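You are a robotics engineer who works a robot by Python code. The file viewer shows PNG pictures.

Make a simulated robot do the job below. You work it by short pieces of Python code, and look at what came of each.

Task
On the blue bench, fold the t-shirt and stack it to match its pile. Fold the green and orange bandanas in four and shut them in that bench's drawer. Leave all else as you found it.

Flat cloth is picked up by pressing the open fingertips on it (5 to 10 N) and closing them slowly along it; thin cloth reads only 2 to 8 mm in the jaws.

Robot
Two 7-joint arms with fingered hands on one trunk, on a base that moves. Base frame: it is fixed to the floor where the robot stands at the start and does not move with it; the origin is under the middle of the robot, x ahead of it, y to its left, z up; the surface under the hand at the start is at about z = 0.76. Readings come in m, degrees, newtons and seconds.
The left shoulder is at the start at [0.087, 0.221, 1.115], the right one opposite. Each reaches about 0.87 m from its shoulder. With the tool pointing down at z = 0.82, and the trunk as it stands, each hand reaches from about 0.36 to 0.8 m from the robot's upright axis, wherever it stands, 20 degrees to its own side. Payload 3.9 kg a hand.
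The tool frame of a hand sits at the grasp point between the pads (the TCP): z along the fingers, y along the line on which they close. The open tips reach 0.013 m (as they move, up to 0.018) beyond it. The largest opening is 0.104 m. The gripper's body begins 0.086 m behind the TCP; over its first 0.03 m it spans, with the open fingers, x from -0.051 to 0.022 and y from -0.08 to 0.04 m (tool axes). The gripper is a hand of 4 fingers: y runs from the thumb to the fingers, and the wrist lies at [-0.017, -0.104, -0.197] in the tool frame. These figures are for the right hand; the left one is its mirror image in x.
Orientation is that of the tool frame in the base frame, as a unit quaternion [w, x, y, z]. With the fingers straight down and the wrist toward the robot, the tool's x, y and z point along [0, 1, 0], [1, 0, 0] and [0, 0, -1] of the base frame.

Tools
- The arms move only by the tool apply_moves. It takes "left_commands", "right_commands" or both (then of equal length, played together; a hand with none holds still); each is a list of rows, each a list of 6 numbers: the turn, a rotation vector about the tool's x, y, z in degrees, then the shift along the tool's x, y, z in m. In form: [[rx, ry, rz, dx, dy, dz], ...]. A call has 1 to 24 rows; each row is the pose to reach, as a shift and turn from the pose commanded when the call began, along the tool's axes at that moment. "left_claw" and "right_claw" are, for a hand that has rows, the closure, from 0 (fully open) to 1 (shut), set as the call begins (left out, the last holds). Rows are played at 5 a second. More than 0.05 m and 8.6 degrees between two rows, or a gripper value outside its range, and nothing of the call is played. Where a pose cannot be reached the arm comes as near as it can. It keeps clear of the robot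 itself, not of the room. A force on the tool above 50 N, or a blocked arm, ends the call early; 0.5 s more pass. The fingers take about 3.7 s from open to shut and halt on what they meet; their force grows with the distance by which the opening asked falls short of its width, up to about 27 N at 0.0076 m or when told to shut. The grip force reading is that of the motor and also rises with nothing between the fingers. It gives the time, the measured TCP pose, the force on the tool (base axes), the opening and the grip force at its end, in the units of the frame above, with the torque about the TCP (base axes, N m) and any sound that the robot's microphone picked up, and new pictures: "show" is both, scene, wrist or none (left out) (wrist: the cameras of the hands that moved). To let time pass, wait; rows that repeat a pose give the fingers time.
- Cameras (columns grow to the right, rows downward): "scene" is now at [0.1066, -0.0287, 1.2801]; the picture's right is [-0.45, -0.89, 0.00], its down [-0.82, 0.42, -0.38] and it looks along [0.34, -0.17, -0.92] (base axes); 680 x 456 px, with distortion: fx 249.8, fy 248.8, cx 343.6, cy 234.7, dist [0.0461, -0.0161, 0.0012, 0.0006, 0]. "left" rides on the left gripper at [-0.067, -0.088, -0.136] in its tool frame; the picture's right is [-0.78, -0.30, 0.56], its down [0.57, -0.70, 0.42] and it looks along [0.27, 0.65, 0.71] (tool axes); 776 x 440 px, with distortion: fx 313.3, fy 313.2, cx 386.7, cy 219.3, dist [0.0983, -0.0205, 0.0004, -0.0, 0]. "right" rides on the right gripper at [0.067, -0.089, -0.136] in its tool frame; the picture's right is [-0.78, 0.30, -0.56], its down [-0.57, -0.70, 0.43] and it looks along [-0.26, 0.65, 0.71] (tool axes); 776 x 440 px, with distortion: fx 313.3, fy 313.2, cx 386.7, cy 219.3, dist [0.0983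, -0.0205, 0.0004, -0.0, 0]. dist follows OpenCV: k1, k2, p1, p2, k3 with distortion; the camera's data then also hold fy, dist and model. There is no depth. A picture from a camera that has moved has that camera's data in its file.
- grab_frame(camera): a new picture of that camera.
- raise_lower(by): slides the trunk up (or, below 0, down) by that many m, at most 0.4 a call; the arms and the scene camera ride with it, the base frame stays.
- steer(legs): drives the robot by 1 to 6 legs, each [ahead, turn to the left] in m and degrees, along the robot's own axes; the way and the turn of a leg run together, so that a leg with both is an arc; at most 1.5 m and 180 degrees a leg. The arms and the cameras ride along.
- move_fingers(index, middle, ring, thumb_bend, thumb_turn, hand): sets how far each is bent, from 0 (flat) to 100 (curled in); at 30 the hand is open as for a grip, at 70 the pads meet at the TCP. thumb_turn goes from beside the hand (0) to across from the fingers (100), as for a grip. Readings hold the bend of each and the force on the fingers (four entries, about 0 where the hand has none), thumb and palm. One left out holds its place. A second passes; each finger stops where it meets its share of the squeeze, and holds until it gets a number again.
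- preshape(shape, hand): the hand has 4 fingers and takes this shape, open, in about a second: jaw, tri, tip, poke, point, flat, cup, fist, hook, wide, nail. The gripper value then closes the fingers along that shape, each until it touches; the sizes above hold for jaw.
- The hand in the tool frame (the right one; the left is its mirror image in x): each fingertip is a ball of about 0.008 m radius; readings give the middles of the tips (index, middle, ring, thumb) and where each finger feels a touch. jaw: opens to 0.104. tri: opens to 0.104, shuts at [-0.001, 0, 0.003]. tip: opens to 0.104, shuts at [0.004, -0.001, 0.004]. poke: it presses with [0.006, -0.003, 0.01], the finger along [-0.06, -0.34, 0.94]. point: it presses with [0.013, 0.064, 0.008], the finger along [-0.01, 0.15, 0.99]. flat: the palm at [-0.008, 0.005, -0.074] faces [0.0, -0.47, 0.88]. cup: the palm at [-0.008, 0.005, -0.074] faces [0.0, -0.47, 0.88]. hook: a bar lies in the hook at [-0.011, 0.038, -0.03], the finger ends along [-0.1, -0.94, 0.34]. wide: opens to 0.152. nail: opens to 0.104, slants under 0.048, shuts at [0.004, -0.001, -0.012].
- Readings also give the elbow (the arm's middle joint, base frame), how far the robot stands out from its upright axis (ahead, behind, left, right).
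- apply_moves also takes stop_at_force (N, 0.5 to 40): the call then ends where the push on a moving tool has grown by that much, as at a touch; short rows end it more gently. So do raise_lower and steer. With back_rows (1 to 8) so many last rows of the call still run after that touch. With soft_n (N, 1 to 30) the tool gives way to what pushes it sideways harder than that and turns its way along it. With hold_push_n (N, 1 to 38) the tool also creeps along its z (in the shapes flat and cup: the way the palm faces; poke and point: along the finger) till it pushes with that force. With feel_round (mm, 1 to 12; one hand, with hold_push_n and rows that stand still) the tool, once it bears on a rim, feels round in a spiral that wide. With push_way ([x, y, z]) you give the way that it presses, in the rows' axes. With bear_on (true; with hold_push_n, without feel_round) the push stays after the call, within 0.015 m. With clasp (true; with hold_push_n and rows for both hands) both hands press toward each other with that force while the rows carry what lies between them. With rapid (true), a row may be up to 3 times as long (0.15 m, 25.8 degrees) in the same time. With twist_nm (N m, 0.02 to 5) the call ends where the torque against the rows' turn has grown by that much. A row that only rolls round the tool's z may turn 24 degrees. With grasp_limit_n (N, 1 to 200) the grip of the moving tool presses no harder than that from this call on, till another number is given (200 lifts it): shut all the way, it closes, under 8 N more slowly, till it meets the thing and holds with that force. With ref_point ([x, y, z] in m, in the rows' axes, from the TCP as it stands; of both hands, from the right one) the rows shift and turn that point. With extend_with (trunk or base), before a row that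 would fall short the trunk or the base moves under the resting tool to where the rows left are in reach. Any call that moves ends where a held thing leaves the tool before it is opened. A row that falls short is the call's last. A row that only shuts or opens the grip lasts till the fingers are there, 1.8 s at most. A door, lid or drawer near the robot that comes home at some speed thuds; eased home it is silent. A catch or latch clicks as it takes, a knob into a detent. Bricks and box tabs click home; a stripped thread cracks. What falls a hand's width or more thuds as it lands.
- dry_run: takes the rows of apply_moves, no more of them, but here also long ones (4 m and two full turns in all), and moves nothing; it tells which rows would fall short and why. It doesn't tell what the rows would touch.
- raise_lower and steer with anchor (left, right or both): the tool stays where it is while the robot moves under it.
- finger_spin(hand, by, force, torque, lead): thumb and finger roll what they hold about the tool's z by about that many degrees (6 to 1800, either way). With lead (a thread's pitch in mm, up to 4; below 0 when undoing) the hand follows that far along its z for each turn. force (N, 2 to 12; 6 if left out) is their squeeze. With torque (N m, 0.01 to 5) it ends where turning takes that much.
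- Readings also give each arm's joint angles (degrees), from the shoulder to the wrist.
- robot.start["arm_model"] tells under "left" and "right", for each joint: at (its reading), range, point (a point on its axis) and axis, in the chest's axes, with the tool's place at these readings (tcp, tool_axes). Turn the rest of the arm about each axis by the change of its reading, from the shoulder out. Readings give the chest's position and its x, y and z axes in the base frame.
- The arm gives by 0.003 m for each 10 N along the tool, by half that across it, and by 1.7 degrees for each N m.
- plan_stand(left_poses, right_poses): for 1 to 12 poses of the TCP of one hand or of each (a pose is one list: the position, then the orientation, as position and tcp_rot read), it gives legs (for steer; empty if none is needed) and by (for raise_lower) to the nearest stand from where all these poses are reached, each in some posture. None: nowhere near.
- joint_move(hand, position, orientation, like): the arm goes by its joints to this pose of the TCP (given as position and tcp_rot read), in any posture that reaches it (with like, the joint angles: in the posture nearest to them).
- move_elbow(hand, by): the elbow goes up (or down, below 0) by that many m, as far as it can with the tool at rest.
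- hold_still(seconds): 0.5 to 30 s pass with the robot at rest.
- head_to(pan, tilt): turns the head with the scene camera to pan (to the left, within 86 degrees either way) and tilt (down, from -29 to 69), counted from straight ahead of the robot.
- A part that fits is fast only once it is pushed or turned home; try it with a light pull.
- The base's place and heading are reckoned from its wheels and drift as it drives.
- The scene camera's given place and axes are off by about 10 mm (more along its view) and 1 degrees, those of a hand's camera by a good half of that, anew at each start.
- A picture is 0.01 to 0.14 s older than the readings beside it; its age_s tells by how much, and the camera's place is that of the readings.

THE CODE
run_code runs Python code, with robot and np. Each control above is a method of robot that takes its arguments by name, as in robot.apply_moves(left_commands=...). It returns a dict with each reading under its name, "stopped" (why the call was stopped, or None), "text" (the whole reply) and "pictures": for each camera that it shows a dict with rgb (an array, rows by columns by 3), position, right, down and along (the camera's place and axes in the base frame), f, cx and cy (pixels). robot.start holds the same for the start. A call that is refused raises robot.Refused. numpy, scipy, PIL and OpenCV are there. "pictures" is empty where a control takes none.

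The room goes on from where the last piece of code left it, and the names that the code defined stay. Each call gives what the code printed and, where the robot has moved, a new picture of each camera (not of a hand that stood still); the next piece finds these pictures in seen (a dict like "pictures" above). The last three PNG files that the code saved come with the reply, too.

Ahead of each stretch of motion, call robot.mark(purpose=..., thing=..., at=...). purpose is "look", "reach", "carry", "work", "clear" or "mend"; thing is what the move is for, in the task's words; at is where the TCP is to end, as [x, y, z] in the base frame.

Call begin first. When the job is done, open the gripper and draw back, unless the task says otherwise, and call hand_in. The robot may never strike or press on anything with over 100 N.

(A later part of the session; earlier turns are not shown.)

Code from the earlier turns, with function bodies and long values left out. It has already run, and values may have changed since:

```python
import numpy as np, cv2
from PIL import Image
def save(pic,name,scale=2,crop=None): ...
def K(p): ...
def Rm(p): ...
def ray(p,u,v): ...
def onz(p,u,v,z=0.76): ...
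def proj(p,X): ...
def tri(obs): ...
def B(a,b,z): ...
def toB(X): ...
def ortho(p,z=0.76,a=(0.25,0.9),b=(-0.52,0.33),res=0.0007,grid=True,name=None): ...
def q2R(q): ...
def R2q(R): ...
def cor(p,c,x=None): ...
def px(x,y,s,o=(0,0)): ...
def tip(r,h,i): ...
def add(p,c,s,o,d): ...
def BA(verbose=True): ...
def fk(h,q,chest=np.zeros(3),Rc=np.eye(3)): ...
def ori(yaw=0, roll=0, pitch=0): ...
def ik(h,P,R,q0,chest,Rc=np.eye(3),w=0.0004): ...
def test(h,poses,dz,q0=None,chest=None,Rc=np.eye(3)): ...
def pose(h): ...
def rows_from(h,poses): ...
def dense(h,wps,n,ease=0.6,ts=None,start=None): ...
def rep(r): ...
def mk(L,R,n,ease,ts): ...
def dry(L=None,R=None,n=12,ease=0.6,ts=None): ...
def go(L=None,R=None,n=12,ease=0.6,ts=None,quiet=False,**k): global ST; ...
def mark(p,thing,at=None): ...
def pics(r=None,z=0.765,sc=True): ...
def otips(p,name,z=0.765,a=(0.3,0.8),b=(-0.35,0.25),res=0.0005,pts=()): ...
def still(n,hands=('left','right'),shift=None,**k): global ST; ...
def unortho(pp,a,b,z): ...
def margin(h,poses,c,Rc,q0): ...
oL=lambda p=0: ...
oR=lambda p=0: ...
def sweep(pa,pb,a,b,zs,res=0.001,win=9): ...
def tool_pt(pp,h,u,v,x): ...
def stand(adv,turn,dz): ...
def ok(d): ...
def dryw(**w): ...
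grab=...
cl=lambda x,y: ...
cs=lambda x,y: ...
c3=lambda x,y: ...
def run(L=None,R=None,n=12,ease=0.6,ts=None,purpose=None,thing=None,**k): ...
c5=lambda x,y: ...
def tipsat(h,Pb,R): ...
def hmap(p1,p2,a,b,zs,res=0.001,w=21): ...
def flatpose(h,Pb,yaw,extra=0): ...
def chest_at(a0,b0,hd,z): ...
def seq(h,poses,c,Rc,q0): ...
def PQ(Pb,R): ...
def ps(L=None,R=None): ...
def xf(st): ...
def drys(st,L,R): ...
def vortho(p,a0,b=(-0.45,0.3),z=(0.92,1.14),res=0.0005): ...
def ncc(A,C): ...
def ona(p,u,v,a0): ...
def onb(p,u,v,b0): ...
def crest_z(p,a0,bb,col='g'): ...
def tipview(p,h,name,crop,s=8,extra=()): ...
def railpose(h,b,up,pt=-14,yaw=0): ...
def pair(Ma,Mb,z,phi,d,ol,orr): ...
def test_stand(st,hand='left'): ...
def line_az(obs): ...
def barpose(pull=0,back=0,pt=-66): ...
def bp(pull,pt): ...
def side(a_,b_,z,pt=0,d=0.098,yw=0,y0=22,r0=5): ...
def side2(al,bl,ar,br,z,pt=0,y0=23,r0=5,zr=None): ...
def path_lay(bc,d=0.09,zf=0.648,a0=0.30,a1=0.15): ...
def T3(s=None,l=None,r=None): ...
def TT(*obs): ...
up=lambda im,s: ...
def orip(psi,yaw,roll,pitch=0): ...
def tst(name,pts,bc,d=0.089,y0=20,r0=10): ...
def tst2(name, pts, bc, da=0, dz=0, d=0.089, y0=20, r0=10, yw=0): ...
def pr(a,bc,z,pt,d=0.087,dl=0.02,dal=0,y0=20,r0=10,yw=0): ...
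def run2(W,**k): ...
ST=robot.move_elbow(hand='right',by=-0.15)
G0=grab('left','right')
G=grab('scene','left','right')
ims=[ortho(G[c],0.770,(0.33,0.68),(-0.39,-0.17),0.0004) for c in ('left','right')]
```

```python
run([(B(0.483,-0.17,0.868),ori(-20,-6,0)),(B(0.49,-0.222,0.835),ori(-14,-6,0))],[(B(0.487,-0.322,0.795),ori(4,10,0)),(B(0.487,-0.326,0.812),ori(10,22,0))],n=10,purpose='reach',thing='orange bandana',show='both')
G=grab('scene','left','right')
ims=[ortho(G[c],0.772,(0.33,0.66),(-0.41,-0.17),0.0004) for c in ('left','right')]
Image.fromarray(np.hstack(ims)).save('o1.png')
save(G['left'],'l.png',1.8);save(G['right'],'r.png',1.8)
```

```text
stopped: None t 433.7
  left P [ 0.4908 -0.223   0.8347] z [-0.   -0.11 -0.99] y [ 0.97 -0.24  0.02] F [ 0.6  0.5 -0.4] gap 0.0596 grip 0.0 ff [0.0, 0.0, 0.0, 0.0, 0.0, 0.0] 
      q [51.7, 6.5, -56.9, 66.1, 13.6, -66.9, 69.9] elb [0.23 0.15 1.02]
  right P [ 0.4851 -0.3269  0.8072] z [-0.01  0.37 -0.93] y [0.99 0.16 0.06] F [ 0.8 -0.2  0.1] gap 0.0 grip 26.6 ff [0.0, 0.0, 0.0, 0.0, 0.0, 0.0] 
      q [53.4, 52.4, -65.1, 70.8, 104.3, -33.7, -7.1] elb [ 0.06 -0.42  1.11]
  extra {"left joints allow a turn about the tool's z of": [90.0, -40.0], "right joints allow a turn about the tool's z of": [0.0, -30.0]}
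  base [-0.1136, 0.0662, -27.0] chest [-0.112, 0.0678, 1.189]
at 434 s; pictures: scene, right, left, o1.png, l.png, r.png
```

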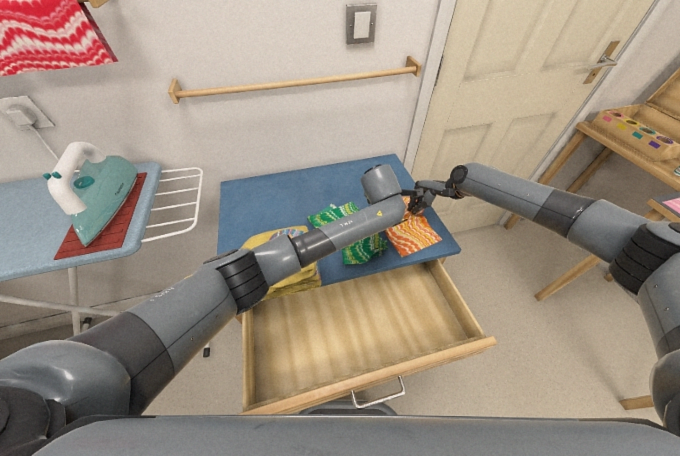

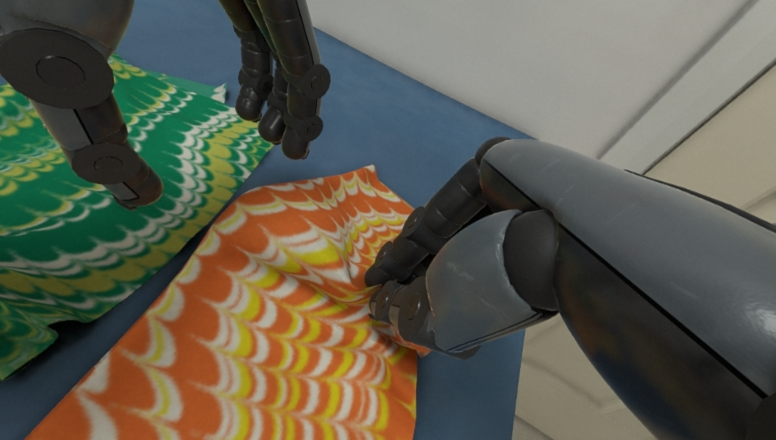

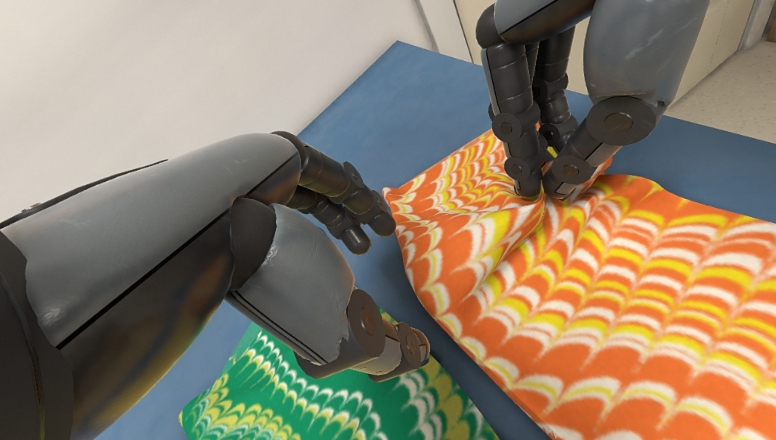

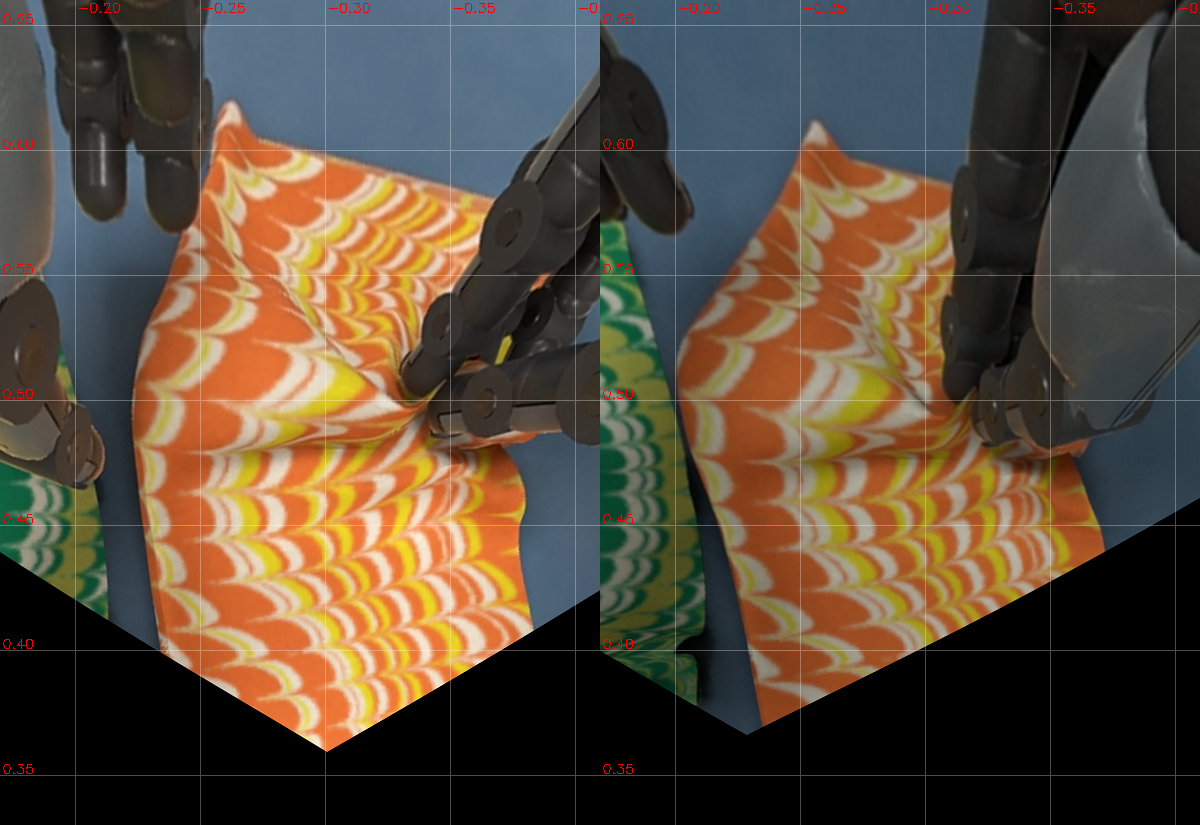

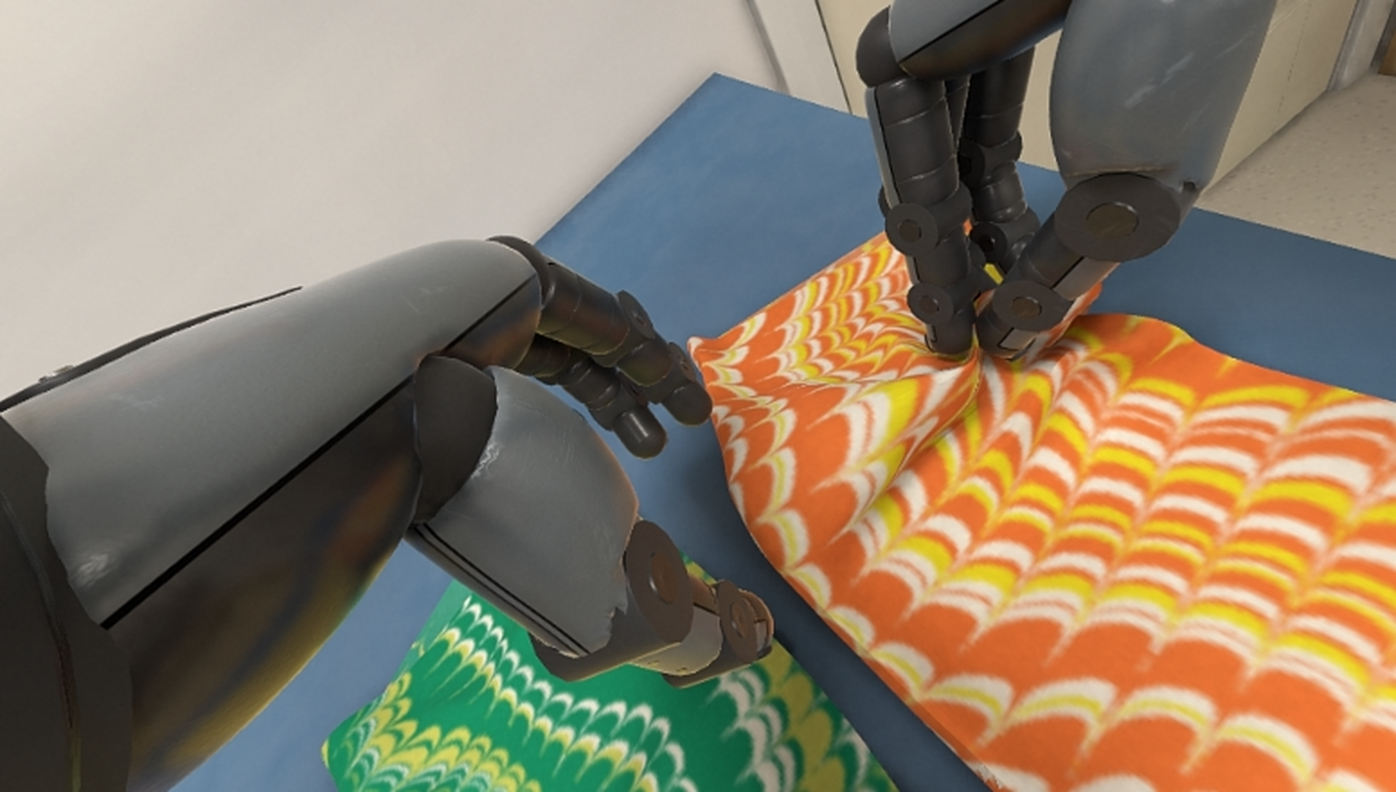

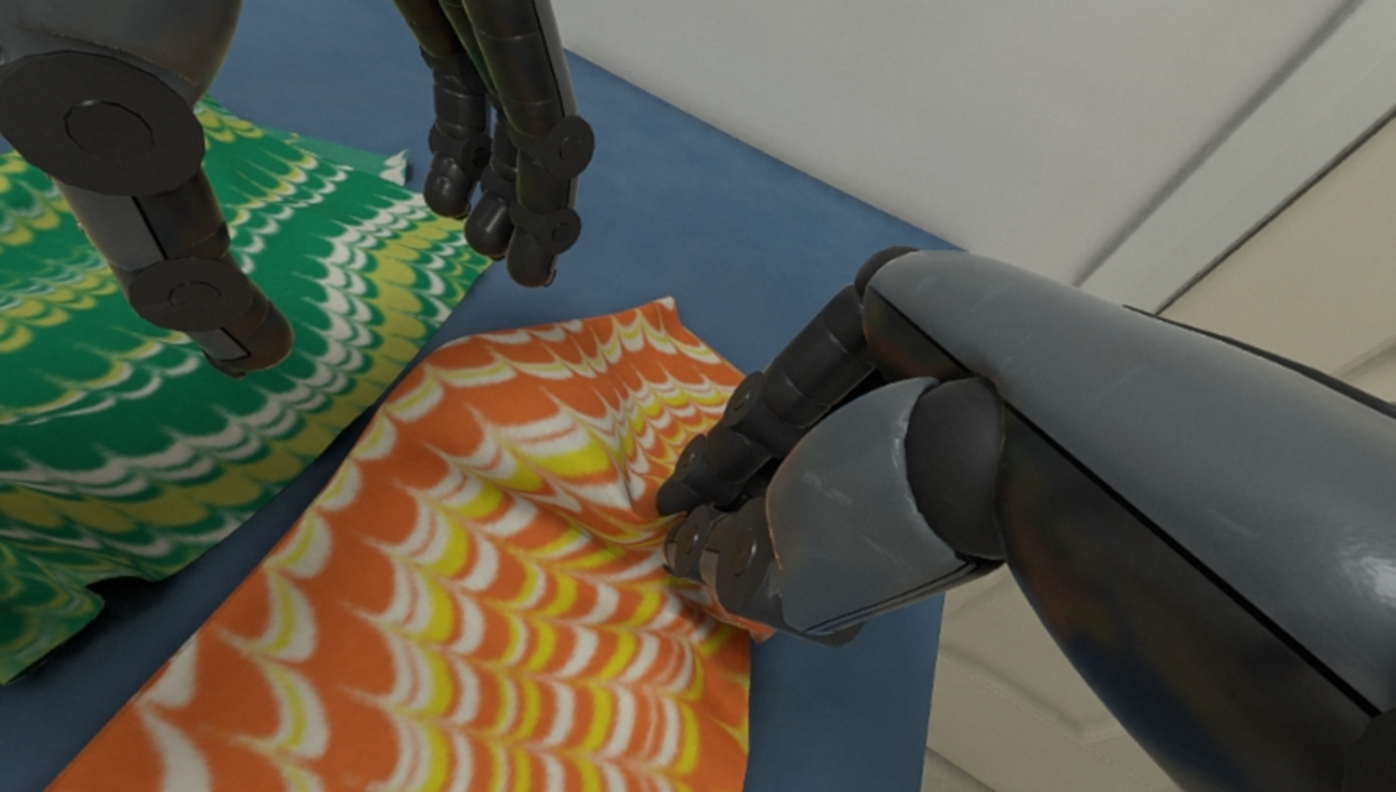

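```python
S_,L_,R_=G['scene'],G['left'],G['right']
for nm,l,r in [('R5/6',(868,650),(330,515)),('R6/7',(826,608),(358,462)),('R7/8 mid',(803,560),(398,418)),('R8/9',(775,508),(440,378)),('R9/10',(778,440),(512,372))]:
    print(nm,TT((L_,*px(*l,1.8)),(R_,*px(*r,1.8))))
save(L_,'l.png',5,(370,170,600,420));save(R_,'r.png',5,(130,150,380,400))
```

```text
R5/6 (array([ 0.44 , -0.232,  0.781]), array([0.0015, 0.0015]))
R6/7 (array([ 0.452, -0.231,  0.793]), array([0.002, 0.002]))
R7/8 mid (array([ 0.463, -0.236,  0.807]), array([0.0016, 0.0016]))
R8/9 (array([ 0.476, -0.241,  0.818]), array([0.0025, 0.0025]))
R9/10 (array([ 0.489, -0.256,  0.823]), array([0.0041, 0.0041]))
at 434 s; pictures: l.png, r.png
```

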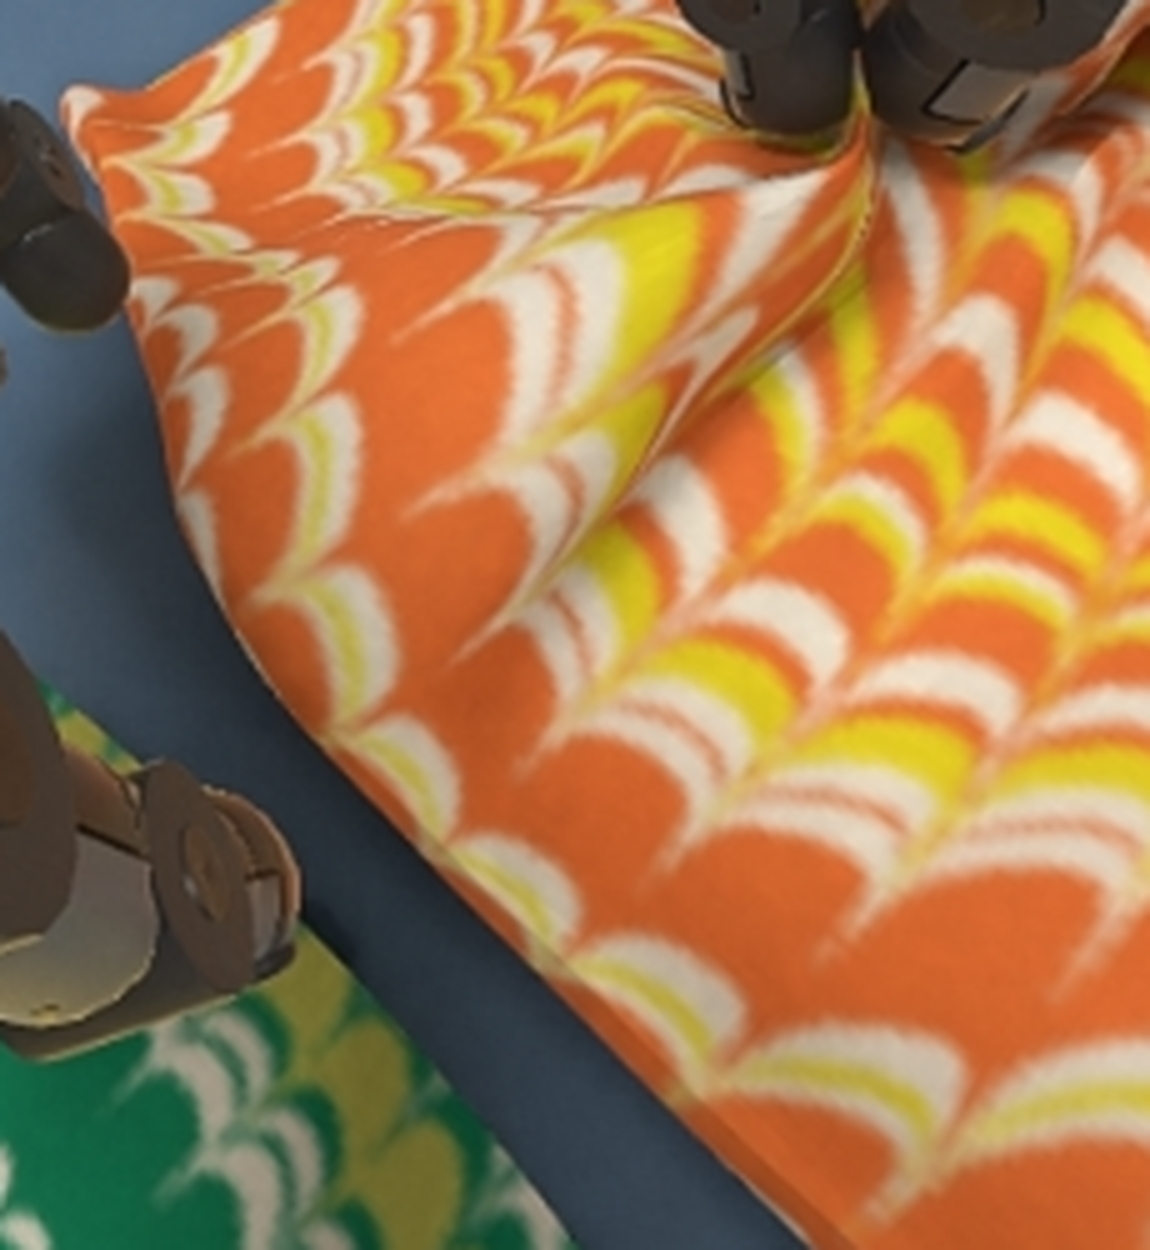

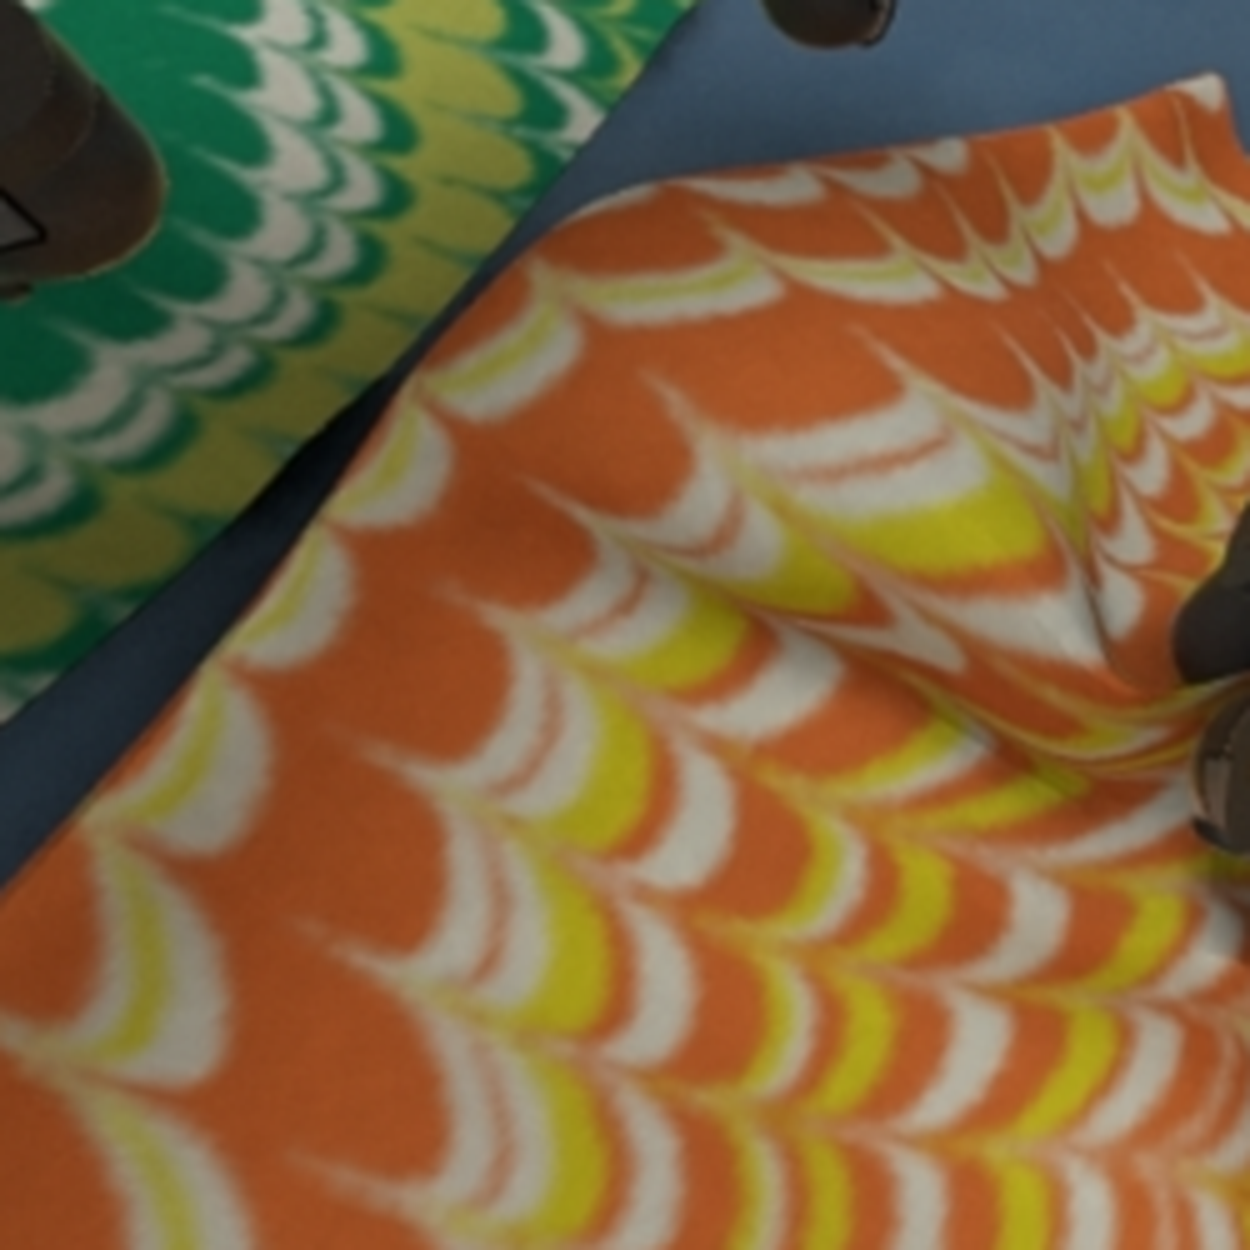

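```python
run([(B(0.472,-0.244,0.845),ori(-11,-6,0)),(B(0.468,-0.248,0.825),ori(-10,-6,0)),(B(0.468,-0.248,0.783),ori(-10,-6,0))],None,n=10,purpose='reach',thing='orange bandana',left_claw=0.57,show='wrist')
G=grab('scene','left','right')
save(G['left'],'l.png',3.5,(290,100,640,400));save(G['right'],'r.png',3.5,(110,100,460,400))
```

```text
stopped: None t 436.3
  left P [ 0.4677 -0.2476  0.7829] z [ 0.   -0.1  -0.99] y [ 0.98 -0.17  0.02] F [ 0.6  0.2 -0.3] gap 0.0442 grip 0.1 ff [0.0, 0.0, 0.0, 0.1, 0.0, 0.0] 
      q [51.1, -1.6, -60.7, 54.0, 8.5, -62.9, 78.0] elb [0.21 0.11 1.01]
  right P [ 0.4851 -0.3268  0.8072] z [-0.01  0.37 -0.93] y [0.99 0.16 0.06] F [ 0.6 -0.1  0.1] gap 0.0 grip 27.6 ff [0.1, 0.0, 0.0, 0.1, 0.0, 0.1] 
      q [53.5, 52.4, -65.1, 70.9, 104.2, -33.7, -7.0] elb [ 0.06 -0.42  1.11]
  extra {"left joints allow a turn about the tool's z of": [80.0, -20.0]}
  base [-0.1136, 0.0662, -27.0] chest [-0.112, 0.0678, 1.189]
at 436 s; pictures: scene, left, l.png, r.png
```

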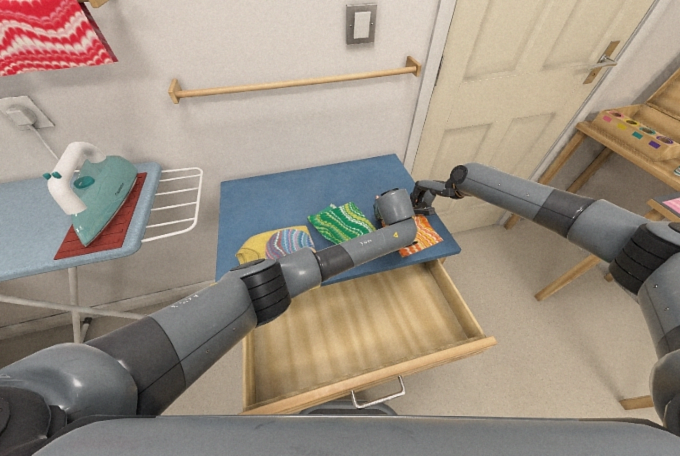

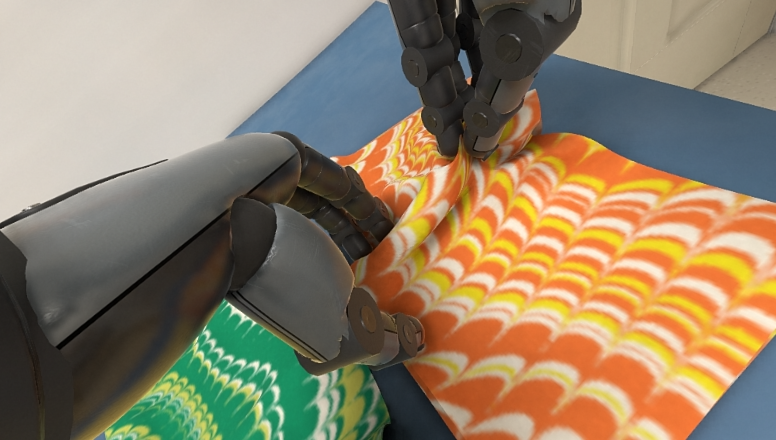

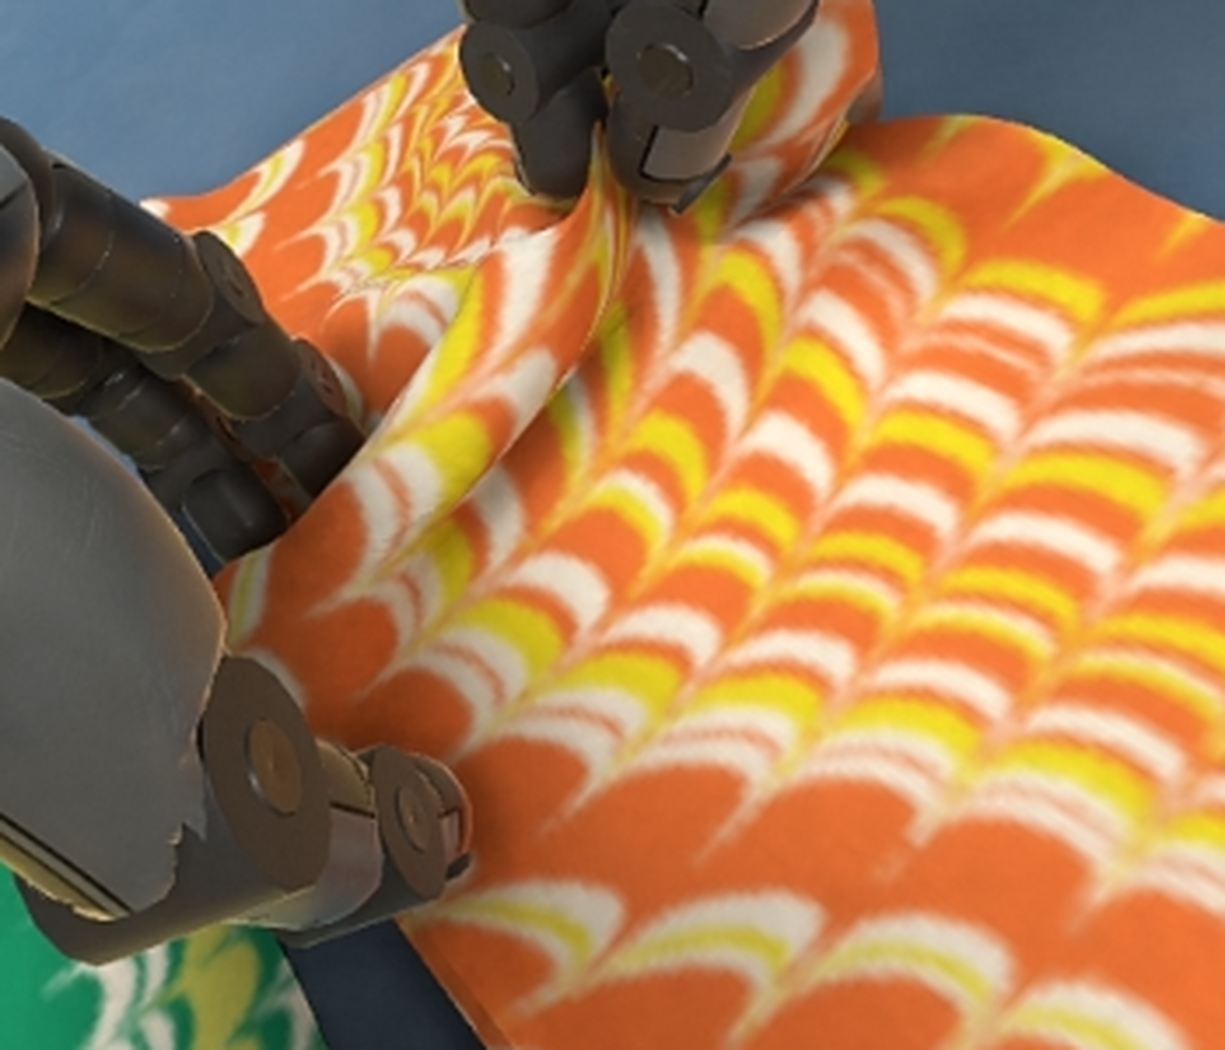

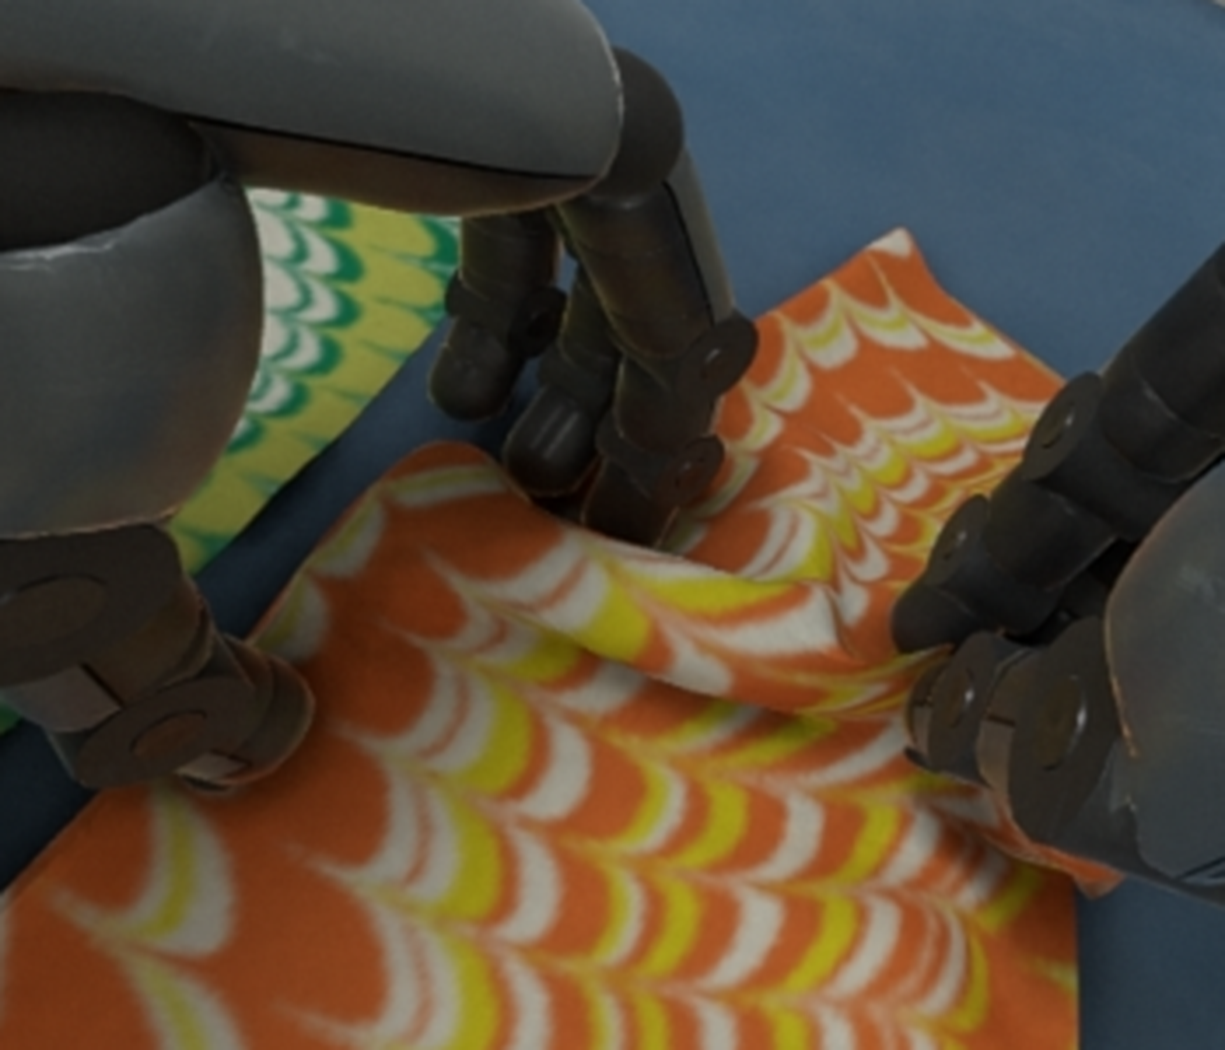

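```python
still(4,hands=('left',),shift={'left':B(0,0,-0.006)},_m=2,hold_push_n=5.5)
still(9,hands=('left',),hold_push_n=5.5,left_claw=1,show='wrist')
G=grab('scene','left','right')
print(ST['left_fingertips'],ST['left_bend'])
save(G['left'],'l.png',3.5,(290,100,640,400));save(G['right'],'r.png',3.5,(110,100,460,400))
```

```text
stopped: None t 437.5
  left P [ 0.4682 -0.249   0.775 ] z [ 0.   -0.1  -0.99] y [ 0.98 -0.17  0.02] F [0.4 1.1 7.3] gap 0.0445 grip 0.0 ff [0.1, 0.0, 0.0, 0.0, 0.0, 0.1] 
      q [51.4, -2.6, -61.0, 51.3, 8.5, -61.2, 78.2] elb [0.21 0.11 1.01]
  right P [ 0.4847 -0.3265  0.8071] z [-0.01  0.37 -0.93] y [0.99 0.16 0.06] F [ 0.7  0.1 -0.1] gap 0.0 grip 27.2 ff [0.0, 0.0, 0.1, 0.0, 0.0, 0.1] 
      q [53.5, 52.3, -65.2, 70.8, 104.2, -33.7, -7.1] elb [ 0.06 -0.42  1.11]
  extra {'left_mean force': [0.66, 0.68, 7.39], 'right_mean force': [0.78, -0.06, 0.01], "left joints allow a turn about the tool's z of": [70.0, -20.0]}
  base [-0.1136, 0.0662, -27.0] chest [-0.1128, 0.0684, 1.1893]
stopped: None t 441.6
  left P [ 0.4678 -0.2493  0.7753] z [ 0.   -0.1  -0.99] y [ 0.98 -0.17  0.02] F [ 0.2 -0.8  5.1] gap 0.0 grip 27.0 ff [0.0, 0.2, 0.0, 0.0, 0.0, 0.0] 
      q [51.2, -2.5, -60.9, 51.6, 8.2, -61.3, 78.3] elb [0.21 0.11 1.01]
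  right P [ 0.4848 -0.3265  0.8071] z [-0.01  0.37 -0.93] y [0.99 0.16 0.06] F [ 0.3  1.1 -0.5] gap 0.0 grip 26.9 ff [0.1, 0.0, 0.0, 0.0, 0.0, 0.0] 
      q [53.5, 52.4, -65.2, 70.8, 104.2, -33.7, -7.0] elb [ 0.06 -0.42  1.11]
  extra {'left_mean force': [0.01, -0.76, 5.21], 'right_mean force': [0.45, 1.09, -0.47], "left joints allow a turn about the tool's z of": [70.0, -20.0]}
  base [-0.1136, 0.0662, -27.0] chest [-0.1127, 0.0683, 1.1892]
[[-0.0071, 0.0041, 0.0033], [0.0113, 0.0052, 0.0042], [0.0274, 0.0, 0.001], [0.0017, -0.0092, 0.0027]] [70.0, 71.0, 72.0, 70.0, 100.0]
at 442 s; pictures: scene, left, l.png, r.png
```

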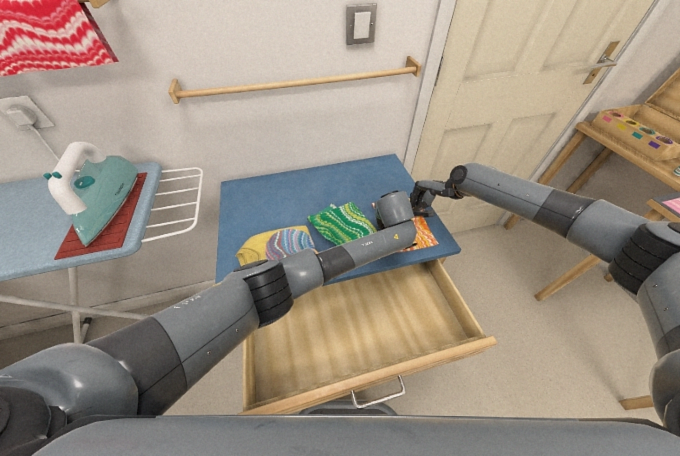

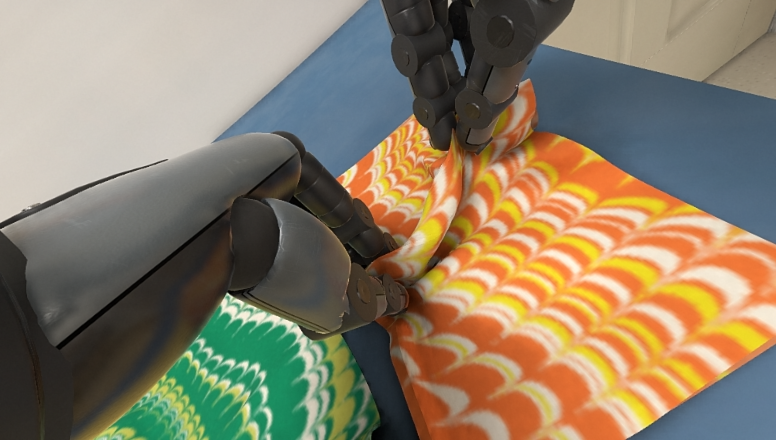

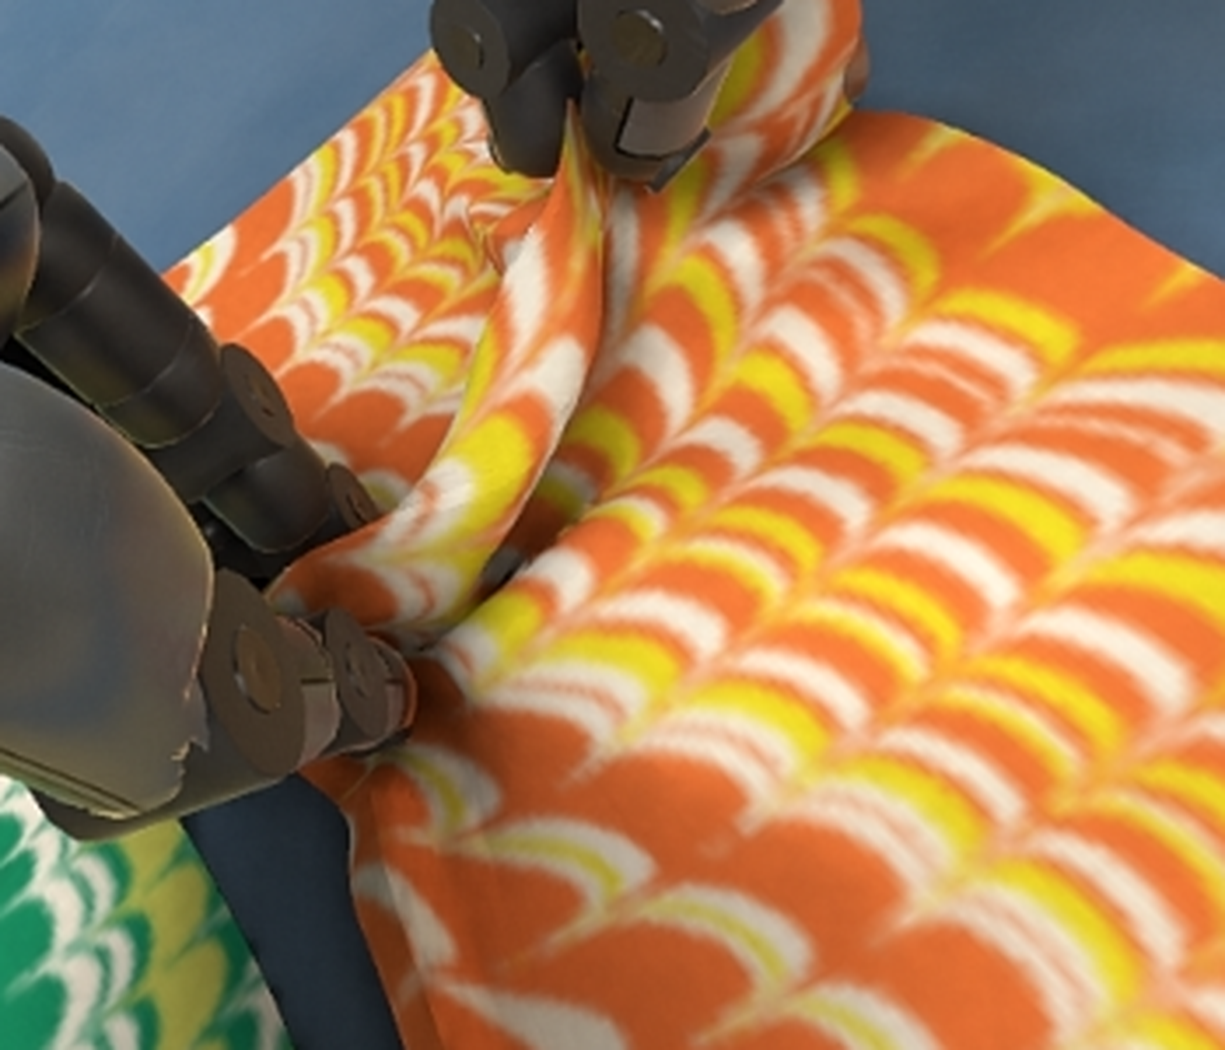

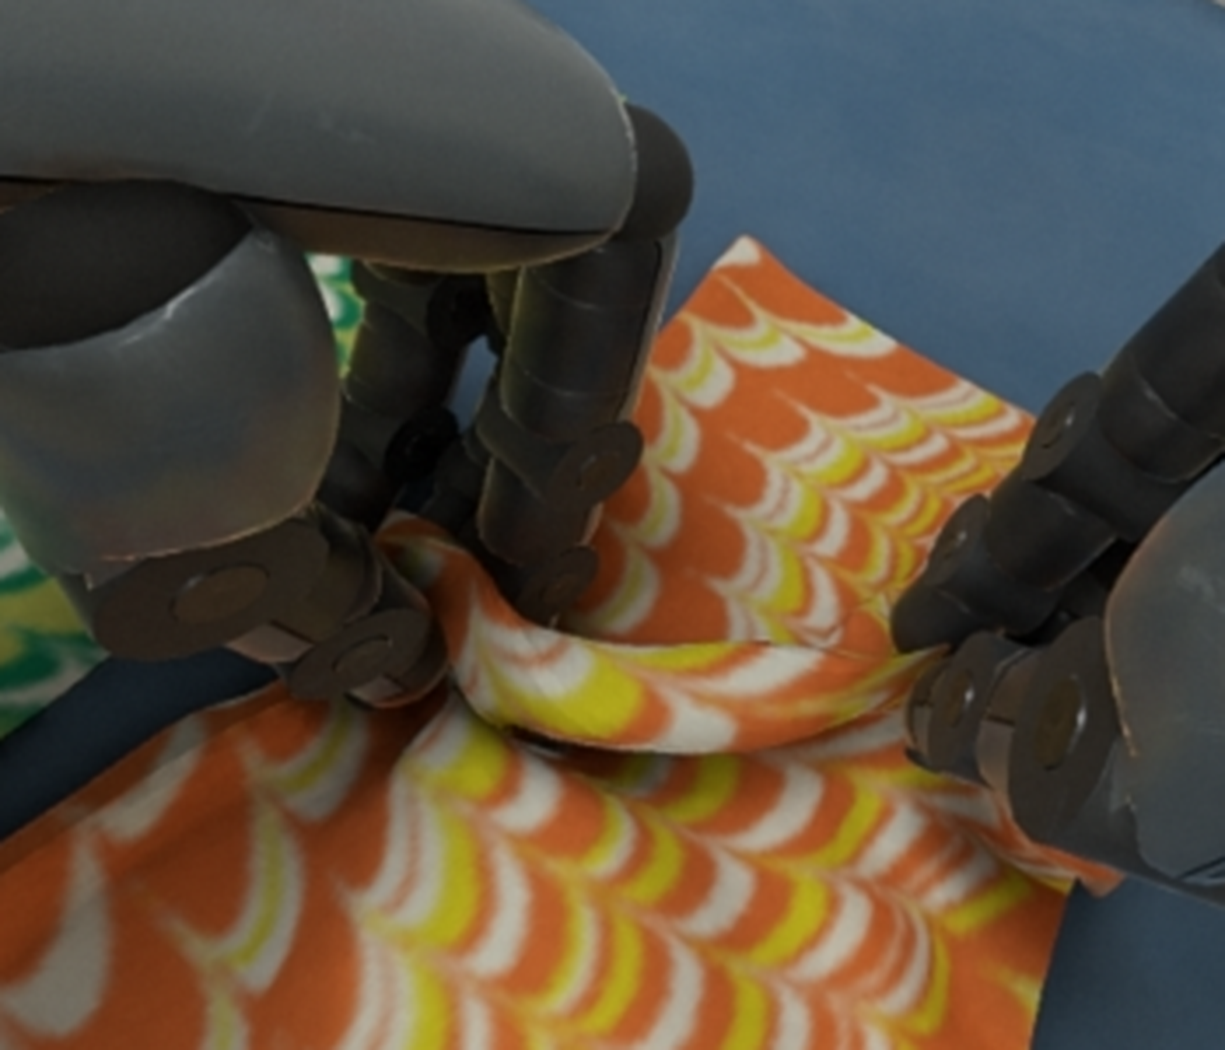

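```python
def po(a,bc,z,pt,d=0.079,dr=0.015,y0=15,r0=10,dp=10,yw=0,dal=0.0):
    u=np.array([-np.sin(np.radians(yw)),np.cos(np.radians(yw))])*d/2
    return (B(a+u[0]+dal,bc+u[1],z),orip(yw,-y0,-r0,pt-dp/2)),(B(a-u[0],bc-u[1],z+dr),orip(yw,y0,r0,pt+dp/2))
W=[po(0.48,-0.287,0.803,-2,d=0.077,dr=0.022,y0=12,r0=12,dal=-0.008),po(0.48,-0.287,0.85,-5,dal=0.0)]
run2(W,n=10,ts=[0.45,1],purpose='work',thing='orange bandana',show='both')
G=grab('scene','left','right')
save(G['scene'],'s.png',8,(345,160,465,275));save(G['left'],'l.png',1.8);save(G['right'],'r.png',1.8)
```

```text
stopped: None t 444.1
  left P [ 0.4802 -0.2466  0.8465] z [ 0.17 -0.17 -0.97] y [ 0.95 -0.25  0.21] F [ 0.5 -0.5 -0.2] gap 0.0 grip 26.9 ff [0.1, 0.0, 0.0, 0.0, 0.1, 0.0] 
      q [51.0, 7.6, -63.5, 69.5, 2.7, -63.1, 80.1] elb [0.23 0.15 1.02]
  right P [ 0.4806 -0.3277  0.8644] z [-0.    0.18 -0.98] y [0.97 0.25 0.04] F [0.5 0.7 0.1] gap 0.0 grip 26.4 ff [0.0, 0.0, 0.0, 0.0, 0.0, 0.0] 
      q [61.3, 61.0, -73.3, 85.2, 90.2, -33.6, 6.1] elb [ 0.05 -0.44  1.15]
  extra {"left joints allow a turn about the tool's z of": [60.0, -40.0], "right joints allow a turn about the tool's z of": [0.0, -50.0]}
  base [-0.1136, 0.0662, -27.0] chest [-0.1122, 0.0675, 1.1889]
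at 444 s; pictures: scene, right, left, s.png, l.png, r.png
```

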